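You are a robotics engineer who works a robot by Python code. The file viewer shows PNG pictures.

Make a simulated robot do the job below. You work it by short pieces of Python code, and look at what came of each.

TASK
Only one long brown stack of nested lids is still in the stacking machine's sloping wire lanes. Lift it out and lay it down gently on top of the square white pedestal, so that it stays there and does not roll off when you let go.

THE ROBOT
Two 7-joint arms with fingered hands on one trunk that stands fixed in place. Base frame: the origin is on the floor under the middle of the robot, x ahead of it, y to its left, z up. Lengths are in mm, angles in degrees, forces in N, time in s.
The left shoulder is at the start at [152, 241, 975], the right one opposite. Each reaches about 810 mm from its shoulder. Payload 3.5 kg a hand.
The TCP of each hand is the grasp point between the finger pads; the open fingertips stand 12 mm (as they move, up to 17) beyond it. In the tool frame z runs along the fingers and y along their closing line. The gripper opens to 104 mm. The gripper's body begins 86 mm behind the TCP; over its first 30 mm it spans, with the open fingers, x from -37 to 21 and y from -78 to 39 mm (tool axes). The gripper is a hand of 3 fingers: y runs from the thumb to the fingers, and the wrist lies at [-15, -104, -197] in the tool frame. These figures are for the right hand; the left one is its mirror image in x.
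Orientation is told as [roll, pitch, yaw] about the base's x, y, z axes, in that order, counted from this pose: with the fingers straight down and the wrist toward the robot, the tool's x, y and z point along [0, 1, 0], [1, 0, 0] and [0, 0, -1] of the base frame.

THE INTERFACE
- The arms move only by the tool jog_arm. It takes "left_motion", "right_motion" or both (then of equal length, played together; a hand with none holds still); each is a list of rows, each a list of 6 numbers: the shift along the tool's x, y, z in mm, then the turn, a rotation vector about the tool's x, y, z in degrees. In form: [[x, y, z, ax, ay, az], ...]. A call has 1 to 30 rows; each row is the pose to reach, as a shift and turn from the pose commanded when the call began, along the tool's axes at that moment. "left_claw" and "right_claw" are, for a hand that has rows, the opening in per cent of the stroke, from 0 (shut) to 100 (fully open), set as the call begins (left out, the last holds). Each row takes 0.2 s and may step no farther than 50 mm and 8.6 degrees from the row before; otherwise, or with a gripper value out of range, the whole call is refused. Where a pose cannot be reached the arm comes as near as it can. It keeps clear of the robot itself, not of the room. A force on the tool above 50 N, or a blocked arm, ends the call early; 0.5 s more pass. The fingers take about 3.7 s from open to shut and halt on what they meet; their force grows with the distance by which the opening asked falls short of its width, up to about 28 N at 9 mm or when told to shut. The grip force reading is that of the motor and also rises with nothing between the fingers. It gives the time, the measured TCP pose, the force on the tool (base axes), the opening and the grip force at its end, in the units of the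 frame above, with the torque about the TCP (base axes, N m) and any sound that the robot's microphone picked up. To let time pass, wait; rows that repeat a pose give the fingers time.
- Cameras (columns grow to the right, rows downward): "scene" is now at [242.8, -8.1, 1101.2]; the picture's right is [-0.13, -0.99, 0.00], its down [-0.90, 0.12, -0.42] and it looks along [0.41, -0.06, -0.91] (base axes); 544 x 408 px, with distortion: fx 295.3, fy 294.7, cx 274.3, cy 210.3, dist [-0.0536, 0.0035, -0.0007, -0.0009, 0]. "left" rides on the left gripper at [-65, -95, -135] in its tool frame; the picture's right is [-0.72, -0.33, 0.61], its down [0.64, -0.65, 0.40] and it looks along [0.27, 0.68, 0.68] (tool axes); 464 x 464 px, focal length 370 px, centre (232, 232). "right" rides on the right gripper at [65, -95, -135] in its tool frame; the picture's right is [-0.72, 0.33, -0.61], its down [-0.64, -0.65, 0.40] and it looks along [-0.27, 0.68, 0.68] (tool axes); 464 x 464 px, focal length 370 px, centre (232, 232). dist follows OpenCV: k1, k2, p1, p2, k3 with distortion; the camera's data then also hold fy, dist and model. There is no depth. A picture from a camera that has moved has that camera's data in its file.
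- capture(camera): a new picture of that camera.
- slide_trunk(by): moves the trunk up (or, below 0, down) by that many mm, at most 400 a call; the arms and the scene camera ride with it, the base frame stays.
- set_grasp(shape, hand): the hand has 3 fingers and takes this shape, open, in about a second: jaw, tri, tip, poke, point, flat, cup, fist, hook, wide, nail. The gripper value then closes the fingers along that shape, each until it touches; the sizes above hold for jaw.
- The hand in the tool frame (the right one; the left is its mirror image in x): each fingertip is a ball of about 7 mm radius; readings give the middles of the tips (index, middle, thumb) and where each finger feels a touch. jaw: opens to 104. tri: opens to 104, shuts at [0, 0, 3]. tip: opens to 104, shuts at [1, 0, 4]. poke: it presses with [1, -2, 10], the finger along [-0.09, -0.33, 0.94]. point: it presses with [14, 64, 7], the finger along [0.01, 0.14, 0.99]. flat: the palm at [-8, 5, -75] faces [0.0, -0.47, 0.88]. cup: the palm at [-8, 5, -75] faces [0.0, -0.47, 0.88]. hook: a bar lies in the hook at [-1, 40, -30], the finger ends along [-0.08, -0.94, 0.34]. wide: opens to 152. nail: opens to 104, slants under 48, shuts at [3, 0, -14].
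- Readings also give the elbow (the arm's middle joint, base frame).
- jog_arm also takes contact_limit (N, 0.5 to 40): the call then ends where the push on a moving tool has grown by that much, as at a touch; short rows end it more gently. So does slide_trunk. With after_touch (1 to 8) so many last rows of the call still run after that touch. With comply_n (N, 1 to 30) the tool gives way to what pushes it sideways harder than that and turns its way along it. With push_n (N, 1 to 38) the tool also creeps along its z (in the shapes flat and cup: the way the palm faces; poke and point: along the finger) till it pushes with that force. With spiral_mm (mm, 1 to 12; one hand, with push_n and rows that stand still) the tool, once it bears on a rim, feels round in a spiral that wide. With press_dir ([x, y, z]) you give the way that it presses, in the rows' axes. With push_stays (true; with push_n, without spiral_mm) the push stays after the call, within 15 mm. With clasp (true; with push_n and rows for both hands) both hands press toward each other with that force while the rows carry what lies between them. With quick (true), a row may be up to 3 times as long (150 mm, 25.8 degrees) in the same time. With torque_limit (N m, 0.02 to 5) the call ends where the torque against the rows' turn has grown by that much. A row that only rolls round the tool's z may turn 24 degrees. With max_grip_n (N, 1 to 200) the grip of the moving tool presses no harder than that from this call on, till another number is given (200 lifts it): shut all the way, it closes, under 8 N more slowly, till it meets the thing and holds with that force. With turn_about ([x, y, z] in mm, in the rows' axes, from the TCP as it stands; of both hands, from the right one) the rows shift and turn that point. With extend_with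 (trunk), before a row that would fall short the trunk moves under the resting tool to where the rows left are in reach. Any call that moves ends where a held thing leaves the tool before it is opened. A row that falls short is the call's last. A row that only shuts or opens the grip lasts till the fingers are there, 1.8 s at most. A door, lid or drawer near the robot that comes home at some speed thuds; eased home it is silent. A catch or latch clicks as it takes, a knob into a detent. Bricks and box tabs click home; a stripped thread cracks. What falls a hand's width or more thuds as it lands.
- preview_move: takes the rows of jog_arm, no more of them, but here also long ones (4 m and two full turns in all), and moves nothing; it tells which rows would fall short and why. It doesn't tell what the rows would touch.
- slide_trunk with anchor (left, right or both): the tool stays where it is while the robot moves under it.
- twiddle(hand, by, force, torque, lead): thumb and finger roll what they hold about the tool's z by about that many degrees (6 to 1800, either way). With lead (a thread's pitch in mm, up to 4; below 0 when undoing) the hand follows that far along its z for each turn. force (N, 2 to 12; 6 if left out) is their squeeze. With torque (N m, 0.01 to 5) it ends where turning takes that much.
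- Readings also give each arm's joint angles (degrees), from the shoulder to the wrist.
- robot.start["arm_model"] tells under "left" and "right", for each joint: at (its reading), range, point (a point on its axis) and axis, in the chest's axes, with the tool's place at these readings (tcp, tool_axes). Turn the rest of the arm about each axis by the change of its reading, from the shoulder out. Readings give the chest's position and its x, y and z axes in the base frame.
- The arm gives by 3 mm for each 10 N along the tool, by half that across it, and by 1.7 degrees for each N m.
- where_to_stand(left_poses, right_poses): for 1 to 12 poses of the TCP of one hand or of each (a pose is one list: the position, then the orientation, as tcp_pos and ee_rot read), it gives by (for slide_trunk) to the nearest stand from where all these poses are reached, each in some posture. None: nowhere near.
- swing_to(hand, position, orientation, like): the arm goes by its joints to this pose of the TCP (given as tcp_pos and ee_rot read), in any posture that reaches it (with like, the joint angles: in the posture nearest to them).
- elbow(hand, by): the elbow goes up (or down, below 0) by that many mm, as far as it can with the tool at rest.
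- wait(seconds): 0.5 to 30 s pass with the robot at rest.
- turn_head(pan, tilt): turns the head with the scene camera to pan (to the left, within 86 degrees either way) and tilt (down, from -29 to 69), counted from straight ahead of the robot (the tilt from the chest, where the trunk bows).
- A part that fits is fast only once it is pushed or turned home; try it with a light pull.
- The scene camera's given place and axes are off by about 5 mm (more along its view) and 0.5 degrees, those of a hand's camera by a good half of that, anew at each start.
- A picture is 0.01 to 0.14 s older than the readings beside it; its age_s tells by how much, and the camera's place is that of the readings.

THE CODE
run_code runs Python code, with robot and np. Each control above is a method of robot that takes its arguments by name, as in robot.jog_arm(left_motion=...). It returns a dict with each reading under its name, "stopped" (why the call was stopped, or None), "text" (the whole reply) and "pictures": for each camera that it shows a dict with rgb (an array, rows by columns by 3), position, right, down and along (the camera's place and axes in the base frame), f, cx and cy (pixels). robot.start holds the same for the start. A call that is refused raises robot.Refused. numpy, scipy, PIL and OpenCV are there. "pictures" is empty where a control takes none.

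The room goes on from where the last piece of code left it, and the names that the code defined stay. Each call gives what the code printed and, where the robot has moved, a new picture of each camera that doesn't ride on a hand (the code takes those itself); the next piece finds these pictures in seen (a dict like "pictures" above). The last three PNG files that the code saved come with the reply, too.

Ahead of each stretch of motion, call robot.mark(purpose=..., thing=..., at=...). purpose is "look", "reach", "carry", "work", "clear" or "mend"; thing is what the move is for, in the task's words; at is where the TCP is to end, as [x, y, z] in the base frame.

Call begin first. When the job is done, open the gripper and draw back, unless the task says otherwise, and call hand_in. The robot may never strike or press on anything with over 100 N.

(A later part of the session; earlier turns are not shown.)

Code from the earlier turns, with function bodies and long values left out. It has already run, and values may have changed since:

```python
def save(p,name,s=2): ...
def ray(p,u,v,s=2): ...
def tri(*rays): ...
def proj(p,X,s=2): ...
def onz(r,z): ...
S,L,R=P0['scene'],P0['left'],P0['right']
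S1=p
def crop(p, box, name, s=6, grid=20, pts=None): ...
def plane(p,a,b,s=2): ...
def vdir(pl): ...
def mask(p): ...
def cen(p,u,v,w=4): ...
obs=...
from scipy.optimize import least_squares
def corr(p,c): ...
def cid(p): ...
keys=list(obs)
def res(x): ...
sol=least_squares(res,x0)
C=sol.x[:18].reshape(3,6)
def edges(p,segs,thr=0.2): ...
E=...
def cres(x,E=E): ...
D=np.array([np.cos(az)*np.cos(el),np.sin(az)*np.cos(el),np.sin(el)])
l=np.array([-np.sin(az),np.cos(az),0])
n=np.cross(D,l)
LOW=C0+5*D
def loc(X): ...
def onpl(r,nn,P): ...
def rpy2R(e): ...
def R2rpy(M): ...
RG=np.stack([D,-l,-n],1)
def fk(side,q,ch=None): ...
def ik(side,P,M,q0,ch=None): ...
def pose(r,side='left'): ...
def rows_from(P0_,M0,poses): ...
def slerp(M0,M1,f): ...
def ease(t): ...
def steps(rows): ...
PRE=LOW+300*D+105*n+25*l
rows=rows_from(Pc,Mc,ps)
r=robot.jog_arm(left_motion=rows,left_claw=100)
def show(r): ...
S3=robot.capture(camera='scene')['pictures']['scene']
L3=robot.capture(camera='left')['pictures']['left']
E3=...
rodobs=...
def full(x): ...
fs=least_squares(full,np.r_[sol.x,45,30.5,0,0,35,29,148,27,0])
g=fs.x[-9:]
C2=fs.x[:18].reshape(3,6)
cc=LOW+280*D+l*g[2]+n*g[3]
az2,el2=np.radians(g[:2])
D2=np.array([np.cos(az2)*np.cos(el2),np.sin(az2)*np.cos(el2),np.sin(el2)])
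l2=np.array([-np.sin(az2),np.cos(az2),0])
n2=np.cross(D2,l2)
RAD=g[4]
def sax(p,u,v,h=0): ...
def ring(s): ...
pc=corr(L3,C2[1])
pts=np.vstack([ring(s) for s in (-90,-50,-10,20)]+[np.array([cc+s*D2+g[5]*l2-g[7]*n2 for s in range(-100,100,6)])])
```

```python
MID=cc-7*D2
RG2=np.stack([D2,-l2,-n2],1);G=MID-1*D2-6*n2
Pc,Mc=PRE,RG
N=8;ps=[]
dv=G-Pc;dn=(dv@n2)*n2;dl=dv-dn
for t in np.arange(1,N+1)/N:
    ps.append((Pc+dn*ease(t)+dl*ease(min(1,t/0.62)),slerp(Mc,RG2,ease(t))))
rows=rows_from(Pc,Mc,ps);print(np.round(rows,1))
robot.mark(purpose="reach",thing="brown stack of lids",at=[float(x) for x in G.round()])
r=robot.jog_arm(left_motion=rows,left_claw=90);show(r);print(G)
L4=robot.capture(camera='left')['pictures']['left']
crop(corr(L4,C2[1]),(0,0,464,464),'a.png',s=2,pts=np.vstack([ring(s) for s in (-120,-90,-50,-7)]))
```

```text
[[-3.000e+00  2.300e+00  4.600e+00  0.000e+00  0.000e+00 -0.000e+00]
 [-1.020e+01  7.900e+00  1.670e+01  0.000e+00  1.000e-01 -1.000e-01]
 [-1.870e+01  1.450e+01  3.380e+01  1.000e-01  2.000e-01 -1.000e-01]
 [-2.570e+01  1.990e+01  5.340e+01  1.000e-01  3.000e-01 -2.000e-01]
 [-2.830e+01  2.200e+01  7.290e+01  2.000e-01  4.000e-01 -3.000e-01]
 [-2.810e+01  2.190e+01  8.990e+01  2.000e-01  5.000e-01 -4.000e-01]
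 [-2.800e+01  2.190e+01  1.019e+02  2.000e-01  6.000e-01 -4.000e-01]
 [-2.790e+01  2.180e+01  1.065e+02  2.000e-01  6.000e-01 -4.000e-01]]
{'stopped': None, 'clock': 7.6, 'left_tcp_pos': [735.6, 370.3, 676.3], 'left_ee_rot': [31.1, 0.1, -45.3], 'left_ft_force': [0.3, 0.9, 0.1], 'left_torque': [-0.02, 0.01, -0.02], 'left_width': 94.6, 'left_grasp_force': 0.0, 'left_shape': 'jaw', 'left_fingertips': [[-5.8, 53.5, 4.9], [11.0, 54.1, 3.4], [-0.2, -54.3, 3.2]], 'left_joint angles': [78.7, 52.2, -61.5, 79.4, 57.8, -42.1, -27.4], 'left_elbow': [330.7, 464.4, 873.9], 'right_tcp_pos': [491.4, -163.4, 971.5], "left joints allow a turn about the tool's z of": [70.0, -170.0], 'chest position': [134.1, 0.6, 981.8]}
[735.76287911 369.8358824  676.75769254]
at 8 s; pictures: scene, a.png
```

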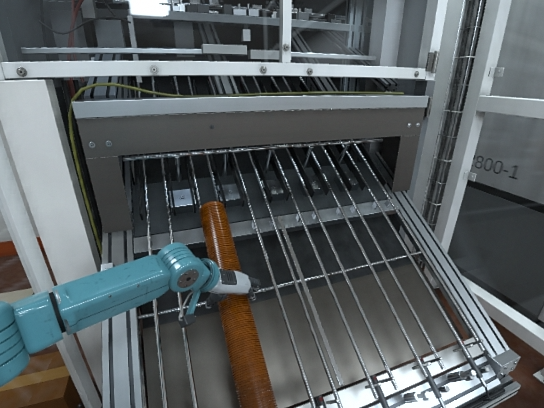

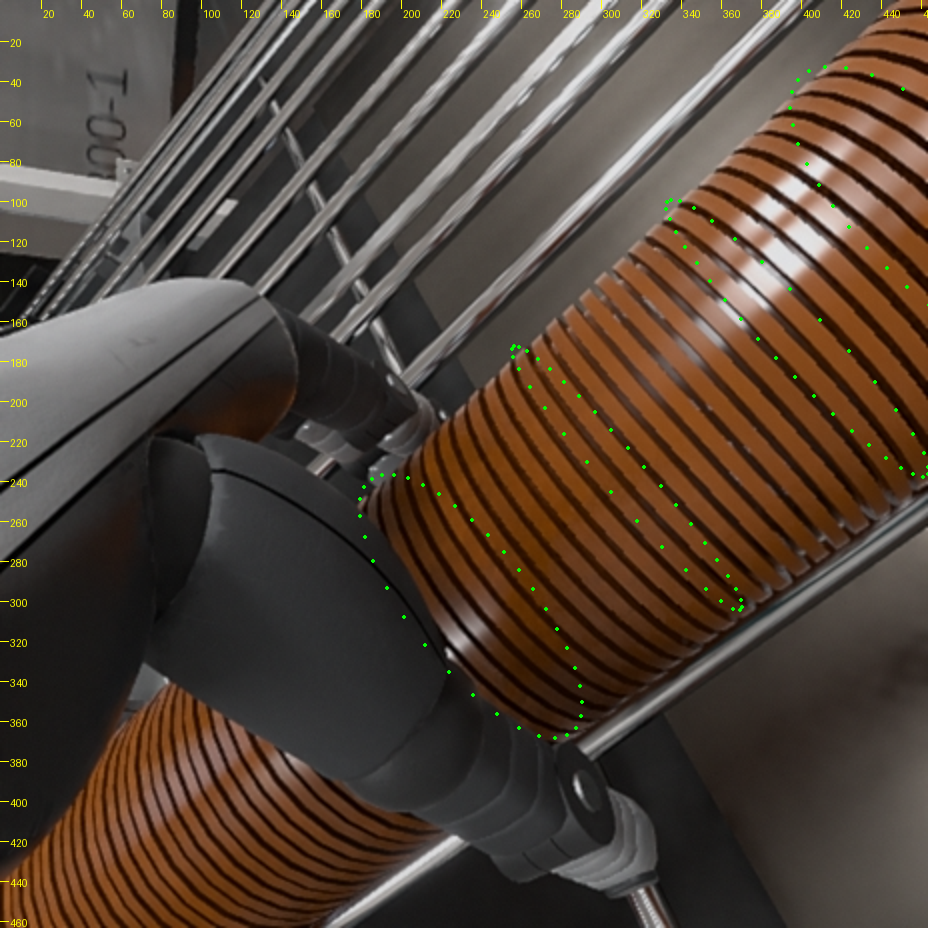

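```python
r=robot.jog_arm(left_motion=[[0]*6],left_claw=0,max_grip_n=22);print(r['text'])
L5=robot.capture(camera='left')['pictures']['left']
crop(corr(L5,C2[1]),(0,0,464,464),'a.png',s=2,pts=np.vstack([ring(s) for s in (-120,-90,-50,-7)]))
```

```text
clock: 9.6
left_tcp_pos: [734.0, 370.9, 676.2]
left_ee_rot: [31.1, 0.2, -45.2]
left_ft_force: [-1.0, 2.2, 1.2]
left_mean force: [0.07, 0.01, -0.06]
left_torque: [0.06, 0.04, -0.01]
left_width: 68.3
left_grasp_force: 22.0
left_shape: jaw
left_fingertips: [[-5.9, 45.8, 6.5], [11.2, 45.1, 4.3], [0.2, -37.1, 3.2]]
left_touch: [[-6.0, 42.6, -1.4], [11.8, 41.5, 2.6], [0.2, -31.9, 2.6]]
left_joint angles: [78.8, 52.3, -61.5, 79.4, 57.7, -42.3, -27.3]
left_elbow: [333.1, 463.3, 872.3]
right_tcp_pos: [491.4, -163.2, 971.5]
right_ee_rot: [0.0, 0.0, 0.0]
right_ft_force: [0.8, 0.5, -0.1]
right_mean force: [-0.09, -0.15, -0.01]
right_torque: [0.01, 0.0, 0.04]
right_width: 103.9
right_grasp_force: 0.1
right_shape: jaw
right_fingertips: [[6.4, 58.6, 3.1], [-10.7, 58.7, 3.8], [-0.7, -59.7, 1.6]]
right_joint angles: [124.6, 42.9, -59.2, 126.8, -96.4, 111.2, -102.0]
right_elbow: [380.3, -429.2, 1037.6]
left joints allow a turn about the tool's z of: [70.0, -170.0]
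trunk travel left (down, up): [-76.0, 678.0]
chest position: [134.1, 0.8, 981.8]
chest axes: [[0.9286, -0.0001, -0.3712], [0.0, 1.0, -0.0002], [0.3712, 0.0002, 0.9286]]
head pan, tilt: [25.0, 24.0]
at 10 s; pictures: scene, a.png
```

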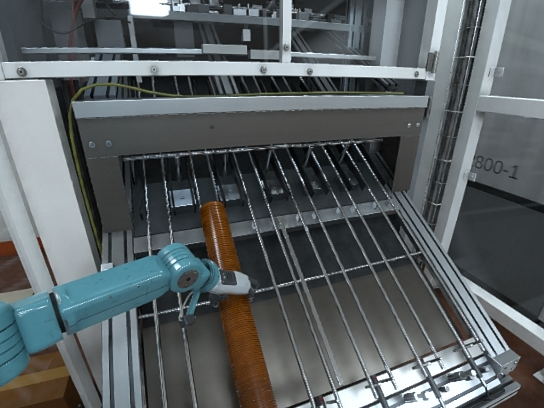

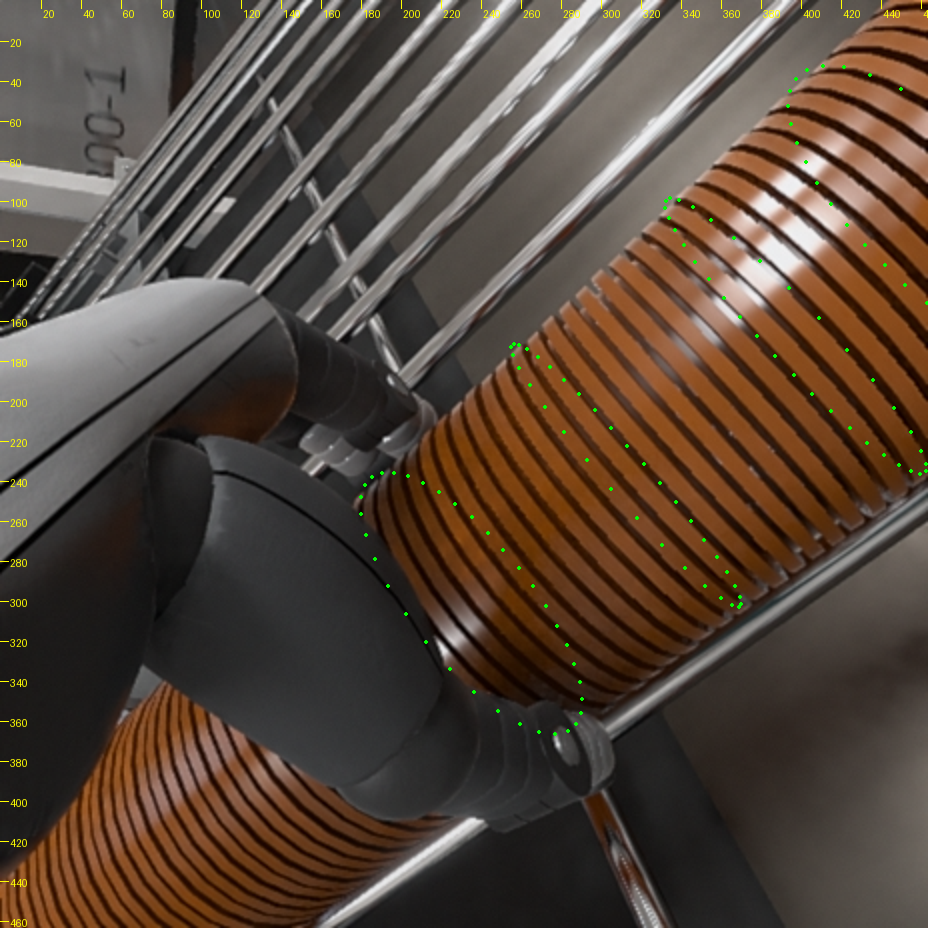

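```python
robot.mark(purpose="carry",thing="brown stack of lids",at=[440,-295,630])
N=7
rows=[[4*min(1,2.5*t),0,-70*ease(t),0,0,0] for t in np.arange(1,N+1)/N]
r=robot.jog_arm(left_motion=rows);show(r)
L6=robot.capture(camera='left')['pictures']['left'];S6=robot.capture(camera='scene')['pictures']['scene']
P5,M5=np.array([734.0,370.9,676.2]),rpy2R([31.1,0.2,-45.2])
def ringH(s,r):
    P,M=pose(r);return (ring(s)-P5)@M5@M.T+P
crop(corr(L6,C2[1]),(0,0,464,464),'a.png',s=2,pts=np.vstack([ringH(s,r) for s in (-120,-90,-50,-7)]))
crop(corr(S6,C2[0]),(100,140,380,408),'b.png',s=3,pts=np.vstack([ringH(s,r) for s in (-276,-200,-100,100,200,260)]))
```

```text
{'stopped': None, 'clock': 11.3, 'left_tcp_pos': [712.4, 346.8, 737.6], 'left_ee_rot': [31.5, 0.0, -44.9], 'left_ft_force': [-0.5, -0.2, -4.1], 'left_torque': [0.01, 0.0, -0.01], 'left_width': 66.8, 'left_grasp_force': 22.3, 'left_shape': 'jaw', 'left_fingertips': [[-6.6, 47.8, 6.5], [10.5, 45.7, 3.5], [-1.4, -35.4, 3.7]], 'left_touch': [[-6.7, 40.7, -10.3], [11.3, 42.0, 3.2], [-0.8, -31.5, 2.2]], 'left_joint angles': [81.9, 56.2, -59.0, 92.7, 54.6, -52.6, -18.7], 'left_elbow': [319.8, 478.8, 892.8], 'right_tcp_pos': [491.6, -163.3, 971.3], "left joints allow a turn about the tool's z of": [110.0, -210.0], 'chest position': [134.4, 0.8, 981.7]}
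at 11 s; pictures: scene, a.png, b.png
```

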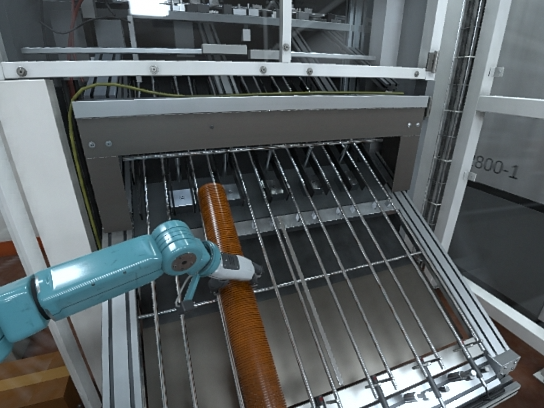

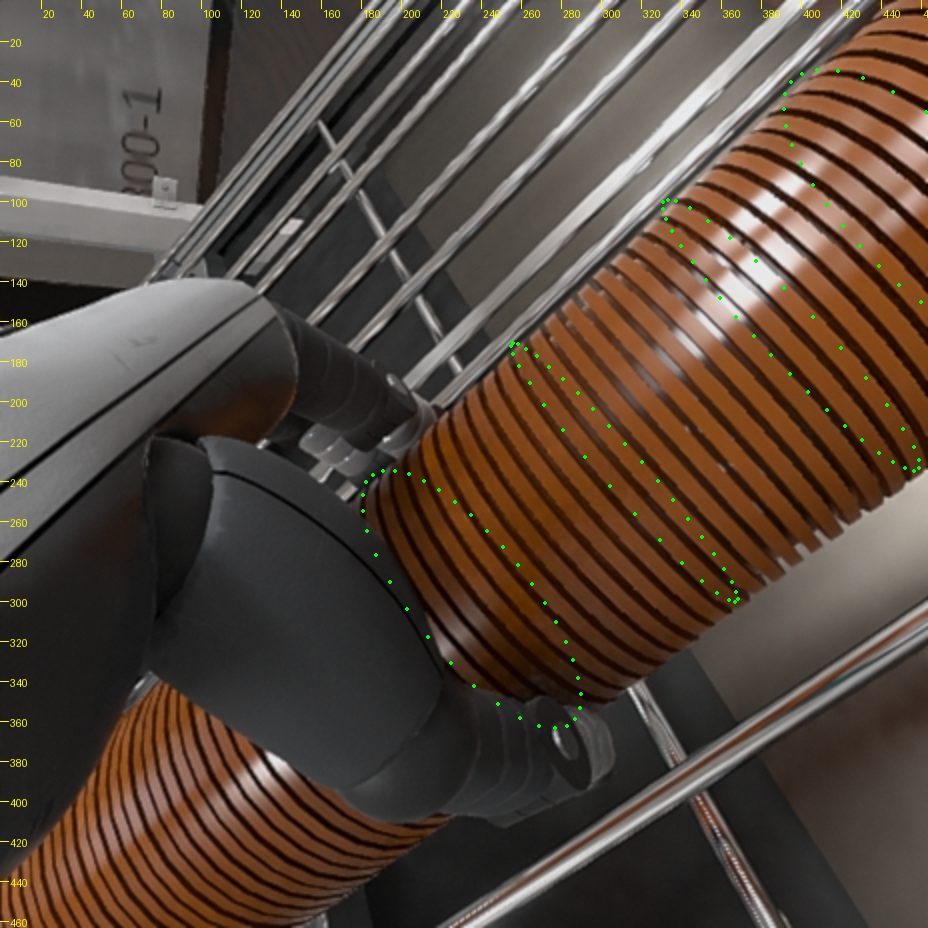

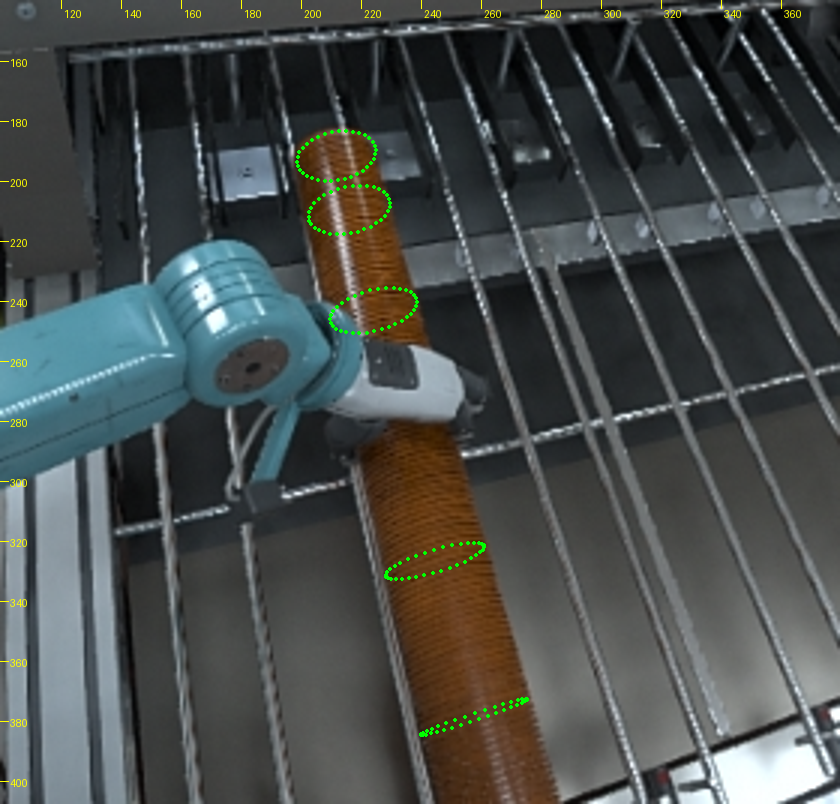

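```python
Sc2=corr(S,C2[0]);ZT=597
bolts=np.array([onz(ray(Sc2,*uv),ZT) for uv in ((788,271),(659,446),(914,619),(1014,401))]);PC=bolts.mean(0);print(bolts,PC)
Pc,Mc=pose(r)
MP=rpy2R([0,-10,-78]);inh=np.array([1,5,-6.])
GOAL=PC+np.array([0,4,35])-MP@inh;HOV=GOAL+[0,0,35];print(GOAL)
ctrl=np.array([Pc,[590,190,765],[450,-170,700],HOV])
def bez(c,t): return (1-t)**3*c[0]+3*t*(1-t)**2*c[1]+3*t*t*(1-t)*c[2]+t**3*c[3]
e0=np.array(r['left_ee_rot']);N=28;ps=[]
for t in np.arange(1,N+1)/N:
    u=ease(t);w=ease(min(1,t/0.65))
    ps.append((bez(ctrl,u),rpy2R([e0[0]*(1-w),e0[1]+(-10-e0[1])*u,e0[2]+(-78-e0[2])*u**1.5])))
rows=rows_from(Pc,Mc,ps);print(steps(rows));print(robot.preview_move(left_motion=rows)['text'])
q=np.array(r['left_joint angles']);RT=np.array([[431,-163,965],[550,-163,965.]])
def segd(X,A,B_):
    t=np.clip((X-A)@(B_-A)/((B_-A)@(B_-A)),0,1);return np.linalg.norm(X-A-t*(B_-A))
for P,M in ps[1::2]:
    q,e=ik('left',P,M,q);J=fk('left',q)[2];A_,B_=P+M@(inh-[269,0,0]),P+M@(inh+[269,0,0])
    print(q.round(),round(e,1),'near',A_.round(),'far',B_.round(),'over lanes',round((B_-cc)@n2),round((A_-cc)@n2),'to right tips',round(min(segd(x,J[3],J[5]) for x in RT)))
```

```text
[[ 616.6 -316.6  597. ]
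 [ 435.6 -135.9  597. ]
 [ 254.6 -316.3  597. ]
 [ 435.8 -496.5  597. ]] [ 435.65  -316.325  597.   ]
[ 433.86470809 -308.73559628  625.22291259]
(np.float64(44.6), np.float64(3.0))
every row is in reach
left fingertips at the last pose, as now bent (base frame): [[437.0, -357.0, 666.0], [454.0, -352.0, 668.0], [425.0, -275.0, 654.0]]
[ 82.  56. -59.  94.  55. -53. -17.] 0.0 near [545. 170. 608.] far [873. 499. 881.] over lanes 71 78 to right tips 518
[ 81.  57. -59.  98.  56. -56. -14.] 0.0 near [525. 146. 623.] far [863. 483. 872.] over lanes 73 107 to right tips 505
[ 81.  56. -58. 104.  57. -59.  -9.] 0.0 near [494. 107. 642.] far [848. 451. 857.] over lanes 77 150 to right tips 481
[ 81.  54. -58. 110.  57. -62.  -2.] 0.0 near [454.  55. 664.] far [828. 402. 836.] over lanes 84 202 to right tips 447
[ 80.  50. -59. 116.  56. -65.   6.] 0.0 near [408.  -6. 685.] far [806. 335. 810.] over lanes 95 259 to right tips 403
[ 79.  41. -61. 119.  53. -69.  14.] 0.0 near [360. -73. 701.] far [782. 252. 780.] over lanes 109 315 to right tips 349
[ 78.  30. -65. 119.  48. -71.  21.] 0.0 near [ 313. -140.  711.] far [759. 158. 750.] over lanes 126 365 to right tips 284
[ 77.  18. -69. 114.  44. -71.  24.] 0.0 near [ 271. -204.  712.] far [739.  62. 724.] over lanes 147 406 to right tips 220
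[ 76.   7. -73. 106.  40. -68.  24.] 0.0 near [ 236. -260.  705.] far [722. -30. 705.] over lanes 170 433 to right tips 166
[ 76.  -3. -76.  96.  38. -64.  22.] 0.0 near [ 209. -305.  693.] far [ 710. -109.  693.] over lanes 193 448 to right tips 132
[ 75. -11. -78.  86.  38. -59.  19.] 0.0 near [ 190. -336.  682.] far [ 703. -173.  682.] over lanes 210 458 to right tips 120
[ 75. -17. -80.  77.  40. -55.  14.] 0.0 near [ 179. -356.  674.] far [ 700. -219.  674.] over lanes 221 462 to right tips 122
[ 75. -20. -80.  71.  42. -52.  10.] 0.0 near [ 174. -365.  669.] far [ 699. -247.  669.] over lanes 227 463 to right tips 127
[ 75. -22. -80.  69.  43. -51.   9.] 0.0 near [ 173. -368.  667.] far [ 699. -256.  667.] over lanes 229 463 to right tips 129
at 11 s; pictures: scene
```

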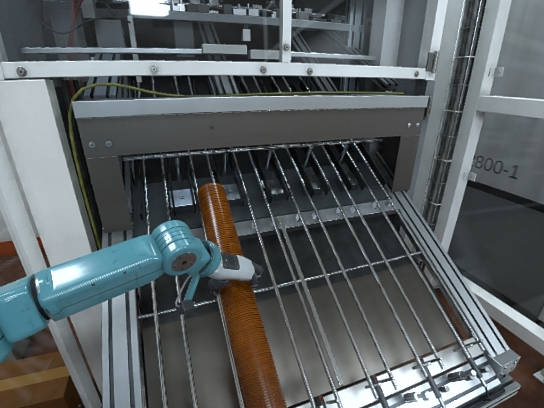

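```python
GOAL=PC+np.array([0,10,35])-MP@inh;HOV=GOAL+[0,0,32];ctrl[3]=HOV
ps=[]
for t in np.arange(1,N+1)/N:
    u=ease(t);w=ease(min(1,t/0.65))
    ps.append((bez(ctrl,u),rpy2R([e0[0]*(1-w),e0[1]+(-10-e0[1])*u,e0[2]+(-78-e0[2])*u**1.5])))
rows=rows_from(Pc,Mc,ps)
pv=robot.preview_move(left_motion=rows+rows_from(Pc,Mc,[(GOAL-[0,0,15],MP)]))['text'];print(pv)
if pv.startswith('every row'):
    robot.mark(purpose="carry",thing="brown stack of lids",at=[float(x) for x in GOAL.round()])
    robot.turn_head(pan=-42,tilt=55)
    r=robot.jog_arm(left_motion=rows);show(r)
    L7=robot.capture(camera='left')['pictures']['left'];S7=robot.capture(camera='scene')['pictures']['scene'];R7=robot.capture(camera='right')['pictures']['right']
    crop(corr(L7,C2[1]),(0,0,464,464),'a.png',s=2,pts=np.vstack([ringH(s,r) for s in (-120,-90,-50,-7)]+[bolts]))
    crop(corr(S7,C2[0]),(0,0,544,408),'b.png',s=2,pts=np.vstack([ringH(s,r) for s in (-276,-200,-100,100,200,260)]+[bolts]))
    crop(corr(R7,C2[2]),(0,0,464,464),'c.png',s=2,pts=np.vstack([ringH(s,r) for s in (100,200,260)]+[bolts]))
```

```text
every row is in reach
left fingertips at the last pose, as now bent (base frame): [[437.0, -352.0, 616.0], [453.0, -346.0, 618.0], [425.0, -269.0, 604.0]]
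{'stopped': None, 'clock': 18.8, 'left_tcp_pos': [433.2, -302.0, 659.6], 'left_ee_rot': [-0.3, -10.1, -77.8], 'left_ft_force': [0.9, -0.3, -2.8], 'left_torque': [0.01, 0.02, -0.02], 'left_width': 69.1, 'left_grasp_force': 22.0, 'left_shape': 'jaw', 'left_fingertips': [[-6.5, 49.0, 6.6], [10.8, 44.1, 3.1], [0.1, -38.8, 3.7]], 'left_touch': [[-7.3, 37.7, -8.5], [11.5, 38.3, 3.5], [-0.2, -34.6, 1.2]], 'left_joint angles': [84.0, -19.3, -89.6, 71.1, 49.7, -44.9, 17.6], 'left_elbow': [394.7, 115.0, 848.1], 'right_tcp_pos': [491.5, -163.6, 971.4], "left joints allow a turn about the tool's z of": [20.0, -30.0], 'chest position': [134.0, 0.4, 982.2]}
at 19 s; pictures: scene, a.png, b.png, c.png
```

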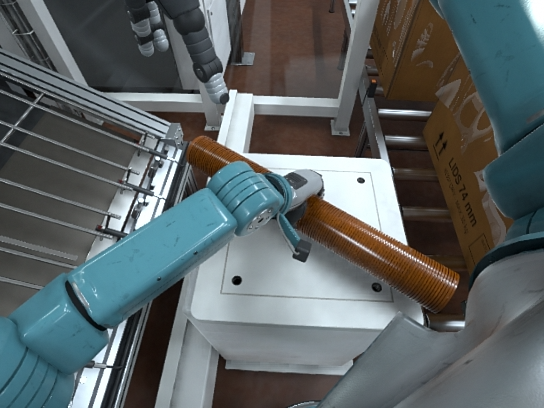

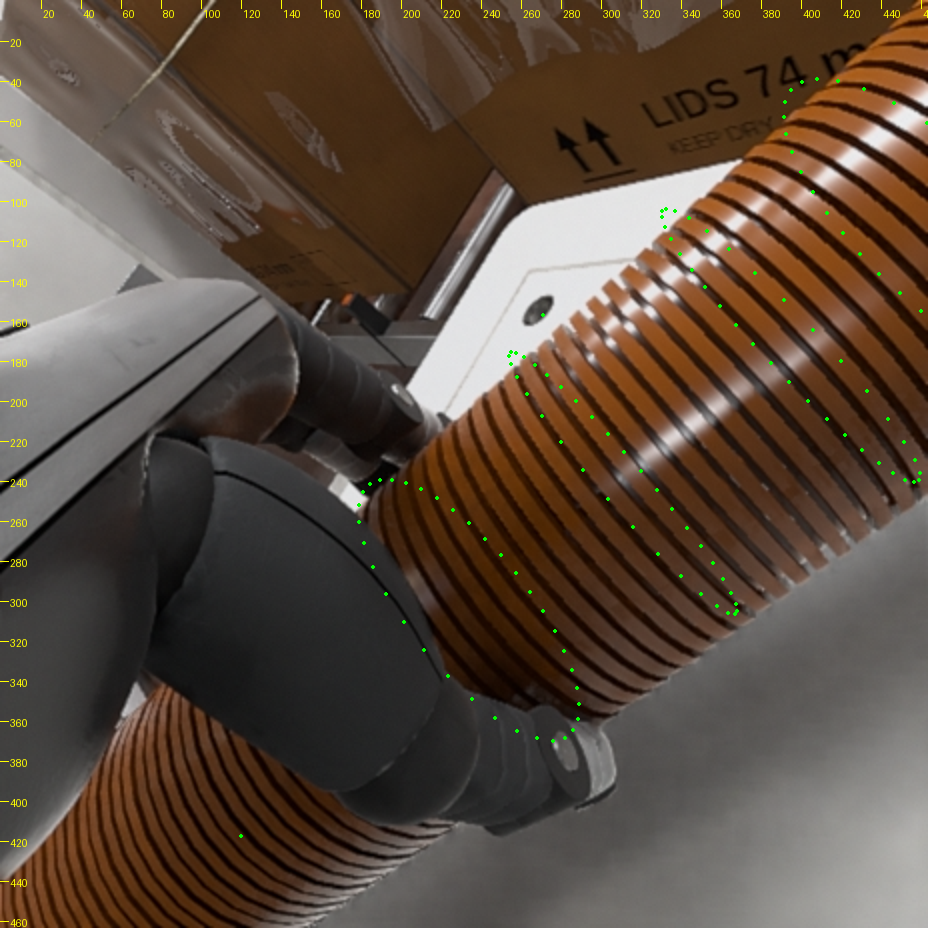

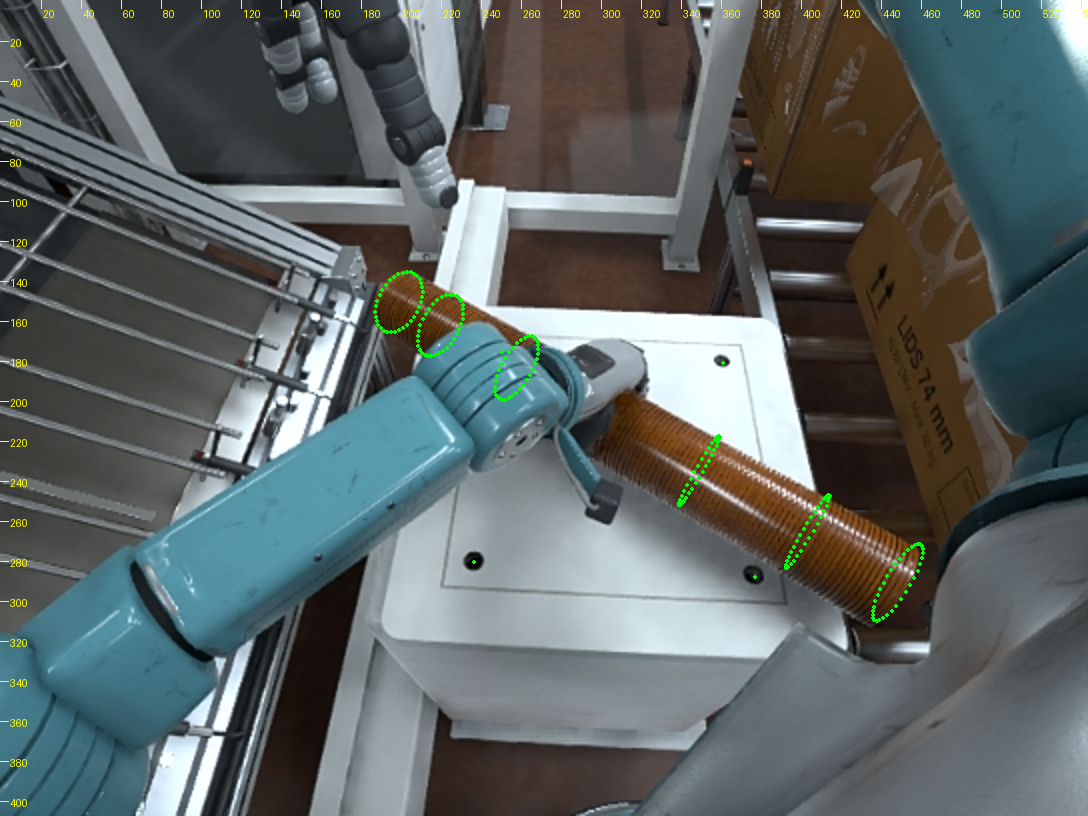

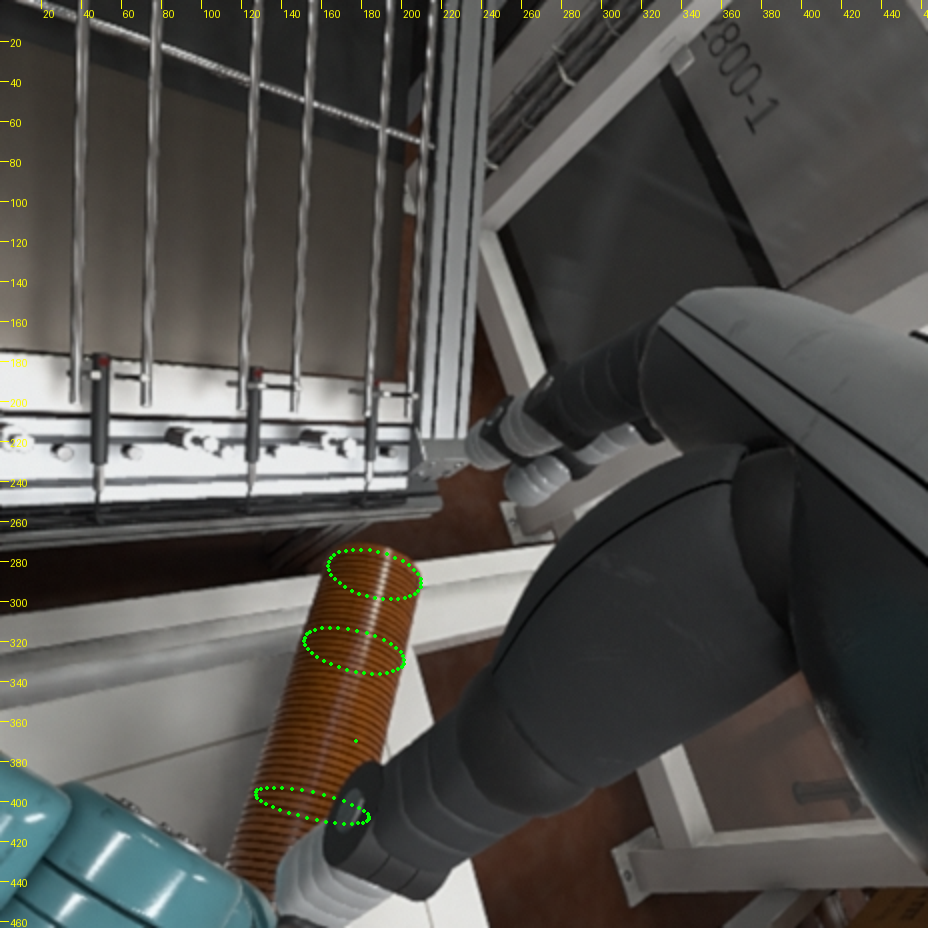

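```python
L7c,S7c,R7c=corr(L7,C2[1]),corr(S7,C2[0]),corr(R7,C2[2])
print(tri(ray(L7c,538,310),ray(S7c,722,360)),tri(ray(L7c,529,270),ray(Sc2,1045,398)))
E7=[(L7c,edges(L7,[((880,25),(690,205),1),((520,360),(400,470),1),((915,500),(880,525),1),((740,622),(620,708),1),((430,835),(330,905),1),((150,702),(20,825),1)])),
    (S7c,edges(S7,[((660,404),(910,538),1),((625,479),(860,617),1),((425,278),(515,327),1)])),
    (R7c,edges(R7,[((322,572),(232,840),1),((418,595),(378,750),1)]))]
Pc,Mc=pose(r)
def fitcyl(E,P,az0,R_=None):
    def f(x):
        az_,el_=np.radians(x[:2]);d=np.array([np.cos(az_)*np.cos(el_),np.sin(az_)*np.cos(el_),np.sin(el_)]);c=np.array([P[0],x[2],x[3]]);r_=[]
        for p,e in E:
            for uv in e:
                o,dd=ray(p,*uv,1);m=np.cross(dd,d);m/=np.linalg.norm(m);r_.append((abs((c-o)@m)-x[4])/np.linalg.norm(c-o)*p['f'])
        return r_
    s=least_squares(f,[az0,0,P[1],P[2],35],loss='soft_l1');return s.x.round(2),np.std(s.fun).round(2)
print(fitcyl(E7,Pc,12),fitcyl(E7[:1],Pc,12))
```

```text
(array([ 435.8, -494.5,  601.7]), [0.5, 0.5]) (array([ 432.1, -521.8,  606. ]), [0.8, 0.8])
(array([ 1.1780e+01, -4.3000e-01, -3.0043e+02,  6.6502e+02,  3.4070e+01]), np.float64(1.47)) (array([   9.66,   -2.05, -190.41,  771.49,   -0.  ]), np.float64(0.0))
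at 19 s; pictures: none, as the robot has not moved
```

```python
MP2=rpy2R([0.3,-10,-78])
dz=[3,8,13,17.5,21,23.5,25]+list(np.arange(25.8,38,0.8))
ps=[(HOV-[0,0,d],slerp(MP,MP2,min(1,d/20))) for d in dz]
r=robot.jog_arm(left_motion=rows_from(HOV,MP,ps),contact_limit=2.5);show(r);print(HOV)
L8=robot.capture(camera='left')['pictures']['left'];save(L8,'a.png')
```

```text
{'stopped': "stopped in row 10 (left hand): the force on the tool changed by as much as was asked; the commanded pose now lies on the row's line, as far along as the tool got", 'clock': 21.2, 'left_tcp_pos': [432.1, -303.3, 635.7], 'left_ee_rot': [-0.3, -10.1, -77.8], 'left_ft_force': [-1.0, 0.5, -2.2], 'left_torque': [0.0, 0.02, -0.05], 'left_width': 69.0, 'left_grasp_force': 22.0, 'left_shape': 'jaw', 'left_fingertips': [[-4.9, 48.9, 5.9], [10.8, 44.1, 3.1], [0.6, -38.6, 2.9]], 'left_touch': [[-6.5, 38.8, -9.1], [11.2, 39.4, 3.7], [-0.5, -34.0, 2.9]], 'left_joint angles': [81.4, -19.7, -91.0, 68.3, 48.4, -42.2, 16.3], 'left_elbow': [387.0, 111.6, 836.9], 'right_tcp_pos': [491.5, -163.5, 971.3], "left joints allow a turn about the tool's z of": [20.0, -30.0], 'chest position': [134.0, 0.5, 982.2], 'stopped in row 10 (left hand)': "the force on the tool changed by as much as was asked; the commanded pose now lies on the row's line, as far along as the tool got"}
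[ 433.86470809 -302.73559628  657.22291259]
at 21 s; pictures: scene, a.png
```

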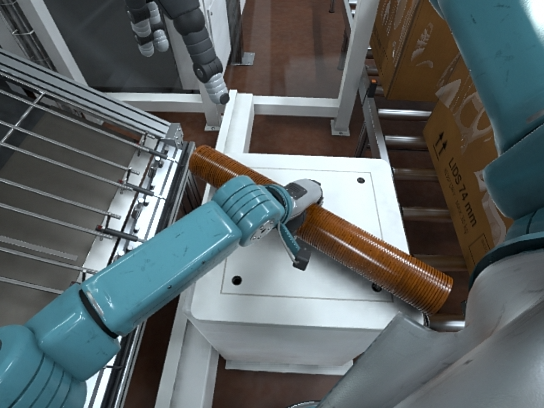

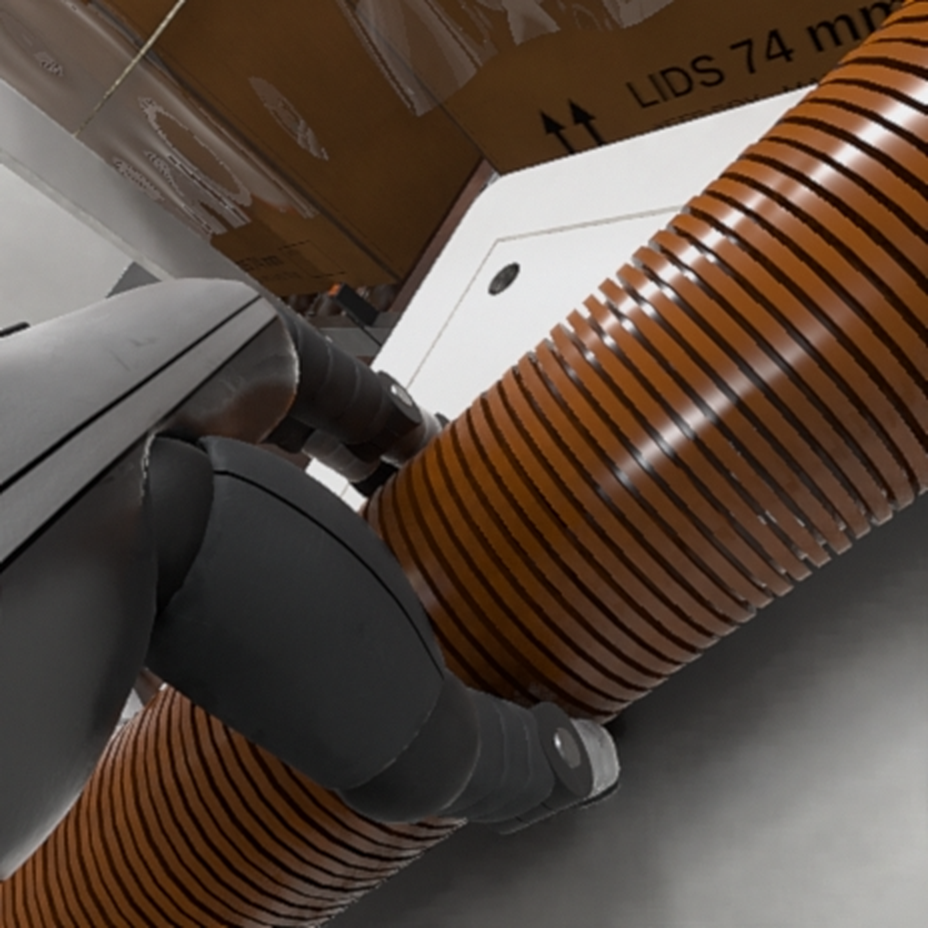

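```python
r=robot.wait(seconds=0.6);show(r)
S8=robot.capture(camera='scene')['pictures']['scene'];R8=robot.capture(camera='right')['pictures']['right']
segL=[((880,25),(690,205),1),((520,360),(400,470),1),((915,500),(880,525),1),((740,622),(620,708),1),((430,835),(330,905),1),((150,702),(70,800),1)]
e7,e8=edges(L7,segL),edges(L8,segL);print((e8-e7).reshape(6,12,2).mean(1).round(2))
print(tri(ray(corr(L8,C2[1]),504,278),ray(L7c,538,310),ray(S7c,722,360)))
save(R8,'b.png');save(S8,'c.png')
```

```text
{'stopped': None, 'clock': 21.8, 'left_tcp_pos': [432.1, -303.3, 635.7], 'left_ee_rot': [-0.3, -10.1, -77.8], 'left_ft_force': [-0.9, 0.7, -2.3], 'left_mean force': [-0.56, -0.02, -2.37], 'left_torque': [0.0, 0.01, 0.03], 'left_width': 69.0, 'left_grasp_force': 21.5, 'left_shape': 'jaw', 'left_fingertips': [[-4.9, 48.9, 5.9], [10.8, 44.1, 3.1], [0.6, -38.6, 2.9]], 'left_touch': [[-5.8, 39.4, -8.8], [10.8, 38.5, 3.8], [-0.9, -33.9, 1.1]], 'left_joint angles': [81.3, -19.7, -91.0, 68.3, 48.4, -42.2, 16.3], 'left_elbow': [387.0, 111.6, 836.9], 'right_tcp_pos': [491.5, -163.5, 971.4], 'chest position': [134.0, 0.5, 982.2]}
[[-1.62 -1.71]
 [-0.34 -0.37]
 [-1.17 -1.63]
 [-0.41 -0.58]
 [ 0.58  0.83]
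 [ 0.23  0.19]]
(array([ 436.5, -496.6,  599.5]), [0.8, 0.9, 0.8])
at 22 s; pictures: scene, b.png, c.png
```

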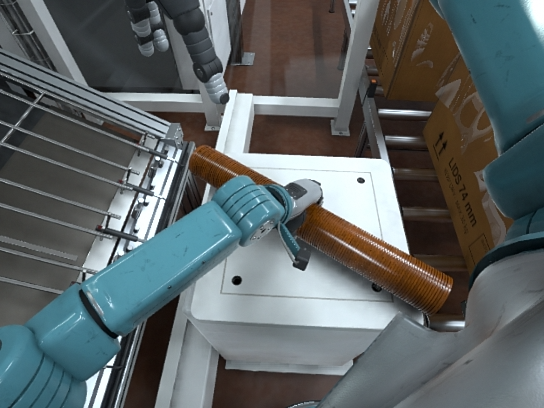

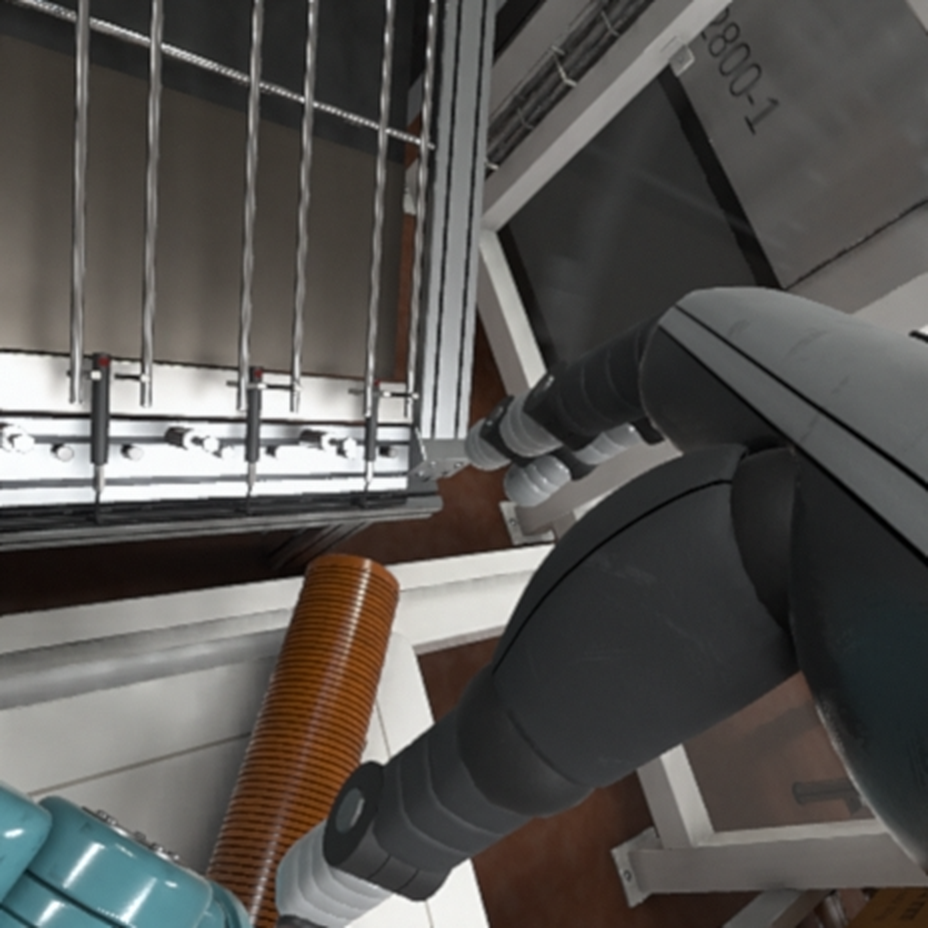

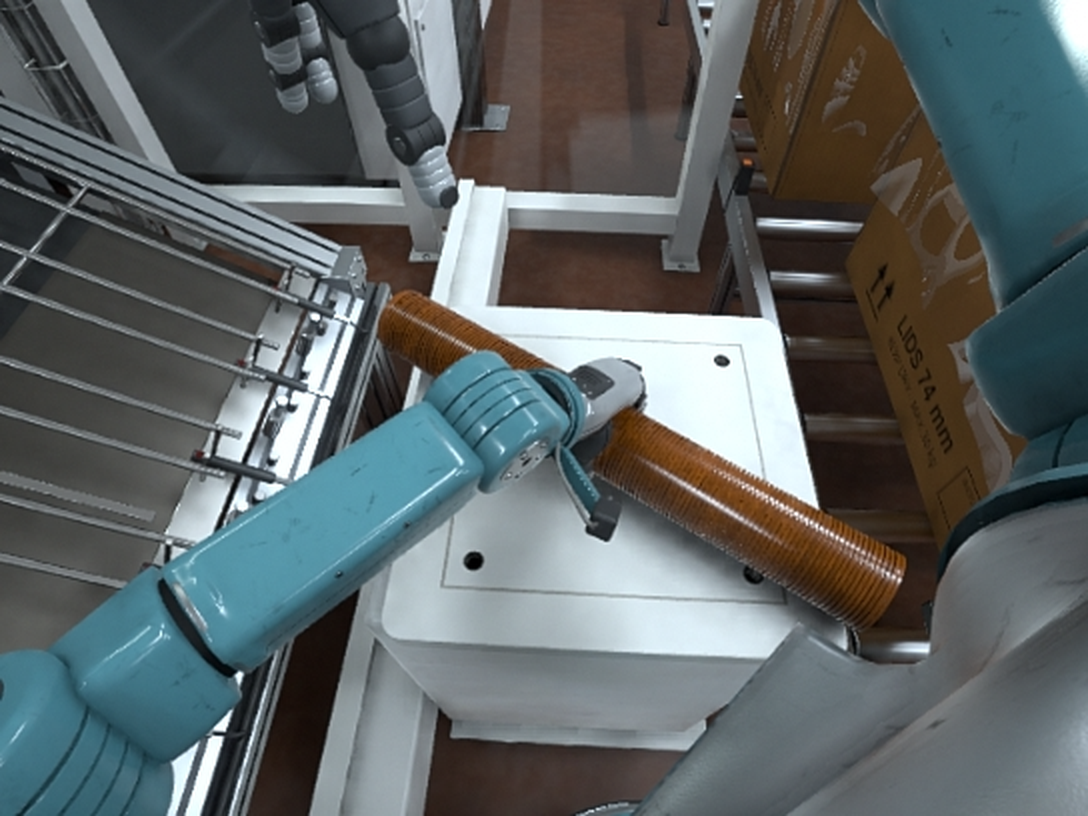

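```python
Pc,Mc=pose(r)
ps=[(Pc-[0,0,d],Mc) for d in np.arange(0.5,6.1,0.5)]
r=robot.jog_arm(left_motion=rows_from(Pc,Mc,ps),contact_limit=3.0);show(r)
r=robot.wait(seconds=0.5);show(r)
L9=robot.capture(camera='left')['pictures']['left'];save(L9,'a.png')
e9=edges(L9,segL);print((e9-e8).reshape(6,12,2).mean(1).round(2))
```

```text
{'stopped': "stopped in row 5 (left hand): the force on the tool changed by as much as was asked; the commanded pose now lies on the row's line, as far along as the tool got", 'clock': 23.4, 'left_tcp_pos': [432.1, -303.4, 635.6], 'left_ee_rot': [-0.3, -10.1, -77.7], 'left_ft_force': [-0.8, -0.1, -2.1], 'left_torque': [0.06, 0.02, 0.06], 'left_width': 69.0, 'left_grasp_force': 22.3, 'left_shape': 'jaw', 'left_fingertips': [[-4.9, 48.9, 5.9], [10.8, 44.1, 3.1], [0.6, -38.6, 2.9]], 'left_touch': [[-6.5, 38.3, -9.2], [10.4, 40.0, 4.1], [-0.2, -34.3, 3.0]], 'left_joint angles': [81.3, -19.7, -91.0, 68.3, 48.3, -42.3, 16.4], 'left_elbow': [387.0, 111.6, 836.9], 'right_tcp_pos': [491.5, -163.5, 971.4], "left joints allow a turn about the tool's z of": [20.0, -30.0], 'chest position': [134.0, 0.5, 982.2], 'stopped in row 5 (left hand)': "the force on the tool changed by as much as was asked; the commanded pose now lies on the row's line, as far along as the tool got"}
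{'stopped': None, 'clock': 23.9, 'left_tcp_pos': [433.3, -302.1, 635.7], 'left_ee_rot': [-0.3, -10.1, -77.7], 'left_ft_force': [-0.3, 0.3, -3.5], 'left_mean force': [-0.56, -0.03, -2.03], 'left_torque': [0.07, 0.0, 0.01], 'left_width': 69.0, 'left_grasp_force': 21.9, 'left_shape': 'jaw', 'left_fingertips': [[-4.9, 48.9, 5.9], [10.8, 44.1, 3.1], [0.6, -38.6, 2.9]], 'left_touch': [[-6.0, 38.5, -8.8], [10.8, 38.8, 3.7], [-0.5, -33.5, 3.3]], 'left_joint angles': [81.3, -19.6, -90.9, 68.4, 48.4, -42.3, 16.3], 'left_elbow': [387.0, 111.6, 836.9], 'right_tcp_pos': [491.5, -163.5, 971.4], 'chest position': [134.1, 0.5, 982.2]}
[[ 0.19  0.2 ]
 [-0.15 -0.17]
 [ 0.22  0.31]
 [-0.01 -0.02]
 [-0.07 -0.09]
 [-0.12 -0.09]]
at 24 s; pictures: scene, a.png
```

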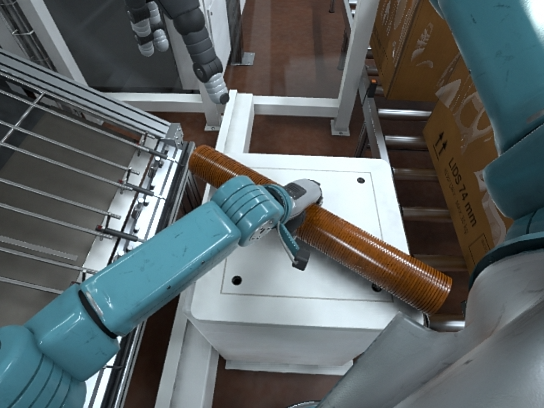

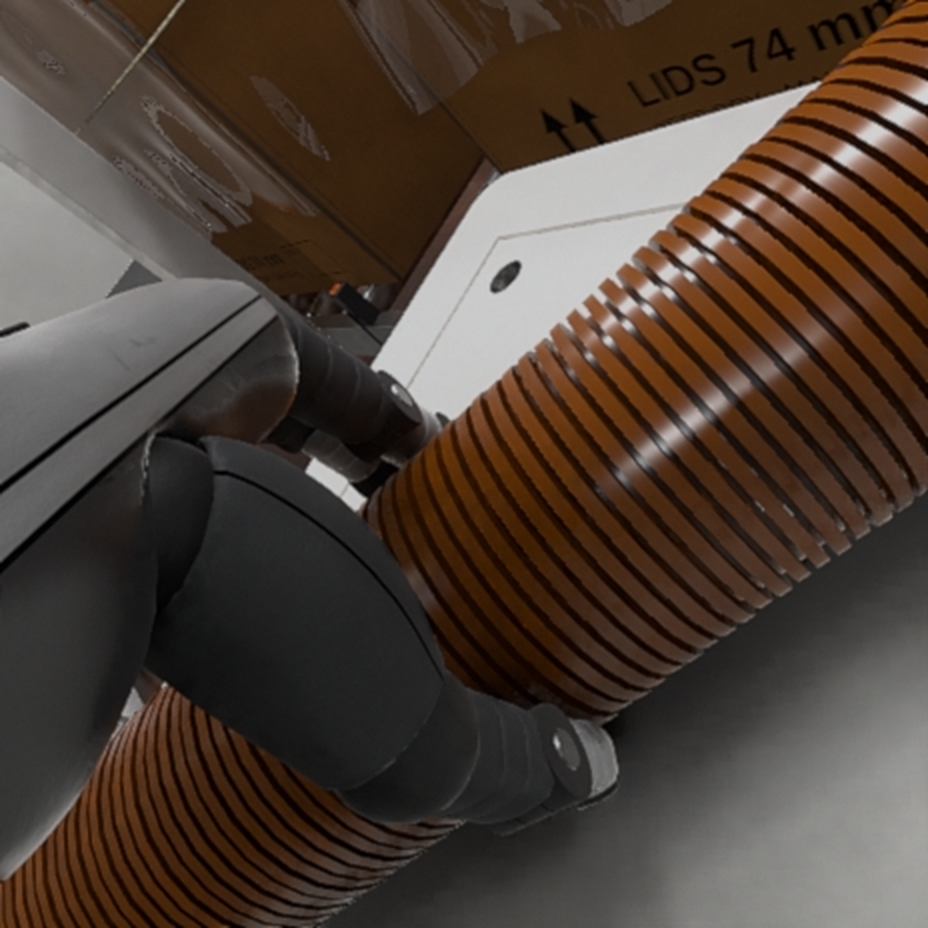

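```python
Pc,Mc=pose(r)
ps=[(Pc-[0,0,d],Mc) for d in (0.4,0.7,0.7,0.7,0.7)]
r=robot.jog_arm(left_motion=rows_from(Pc,Mc,ps),left_claw=0,max_grip_n=6);show(r)
print()
if r['left_mean force'][2]>-1.5:
    robot.mark(purpose="clear",thing="brown stack of lids",at=[440,-150,740])
    r=robot.jog_arm(left_motion=[[0]*6]*3,left_claw=77);show(r)
    La=robot.capture(camera='left')['pictures']['left'];Ra=robot.capture(camera='right')['pictures']['right']
    r=robot.wait(seconds=1.5);show(r)
    Lb=robot.capture(camera='left')['pictures']['left'];Rb=robot.capture(camera='right')['pictures']['right']
    save(Lb,'a.png')
    ea,eb=edges(La,segL),edges(Lb,segL);print((ea-e9).reshape(6,12,2).mean(1).round(2));print((eb-ea).reshape(6,12,2).mean(1).round(2))
```

```text
{'stopped': None, 'clock': 25.3, 'left_tcp_pos': [433.3, -301.9, 635.5], 'left_ee_rot': [-0.3, -10.1, -77.8], 'left_ft_force': [-0.1, 1.2, 0.3], 'left_mean force': [0.13, 0.17, -0.45], 'left_torque': [0.06, 0.03, -0.01], 'left_width': 77.7, 'left_grasp_force': 6.0, 'left_shape': 'jaw', 'left_fingertips': [[-6.1, 50.7, 4.9], [10.6, 45.3, 5.5], [0.6, -38.6, 2.9]], 'left_touch': [[-6.8, 39.9, -8.7], [10.4, 41.1, 4.3], [0.8, -31.9, 2.7]], 'left_joint angles': [81.3, -19.6, -90.9, 68.3, 48.4, -42.2, 16.2], 'left_elbow': [387.0, 111.6, 836.9], 'right_tcp_pos': [491.4, -163.3, 971.4], "left joints allow a turn about the tool's z of": [20.0, -30.0], 'chest position': [133.9, 0.7, 982.2]}

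{'stopped': None, 'clock': 26.9, 'left_tcp_pos': [432.5, -303.2, 635.1], 'left_ee_rot': [0.0, -10.0, -77.9], 'left_ft_force': [-0.5, -0.3, 0.4], 'left_mean force': [0.19, -0.28, 0.29], 'left_torque': [0.01, 0.02, 0.01], 'left_width': 80.8, 'left_grasp_force': 3.0, 'left_shape': 'jaw', 'left_fingertips': [[-6.1, 50.7, 4.9], [10.9, 47.1, 4.9], [-0.2, -39.2, 4.6]], 'left_touch': [[-6.8, 39.8, -11.2], [11.3, 40.5, 4.2], [0.6, -31.5, 2.8]], 'left_joint angles': [81.2, -19.9, -91.1, 68.0, 48.1, -42.3, 16.2], 'left_elbow': [385.3, 111.1, 835.9], 'right_tcp_pos': [491.4, -163.5, 971.4], "left joints allow a turn about the tool's z of": [20.0, -30.0], 'chest position': [133.9, 0.6, 982.2]}
{'stopped': None, 'clock': 28.4, 'left_tcp_pos': [432.5, -303.3, 635.2], 'left_ee_rot': [0.0, -10.0, -77.9], 'left_ft_force': [0.2, -0.7, 0.2], 'left_mean force': [0.41, -0.58, -0.12], 'left_torque': [-0.03, -0.05, -0.03], 'left_width': 78.9, 'left_grasp_force': 0.5, 'left_shape': 'jaw', 'left_fingertips': [[-5.4, 52.3, 4.7], [11.3, 45.8, 4.6], [0.2, -41.2, 3.0]], 'left_touch': [None, [11.0, 38.9, 2.9], None], 'left_joint angles': [81.2, -19.8, -91.1, 68.0, 48.1, -42.3, 16.2], 'left_elbow': [385.3, 111.1, 835.9], 'right_tcp_pos': [491.4, -163.5, 971.4], 'chest position': [133.9, 0.6, 982.2]}
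[[-1.27 -1.34]
 [-2.15 -2.35]
 [-2.31 -3.23]
 [-2.54 -3.55]
 [-1.08 -1.54]
 [-0.46 -0.38]]
[[-0.73 -0.77]
 [ 0.1   0.11]
 [ 0.26  0.36]
 [ 1.06  1.48]
 [ 1.    1.43]
 [ 0.18  0.15]]
at 28 s; pictures: scene, a.png
```

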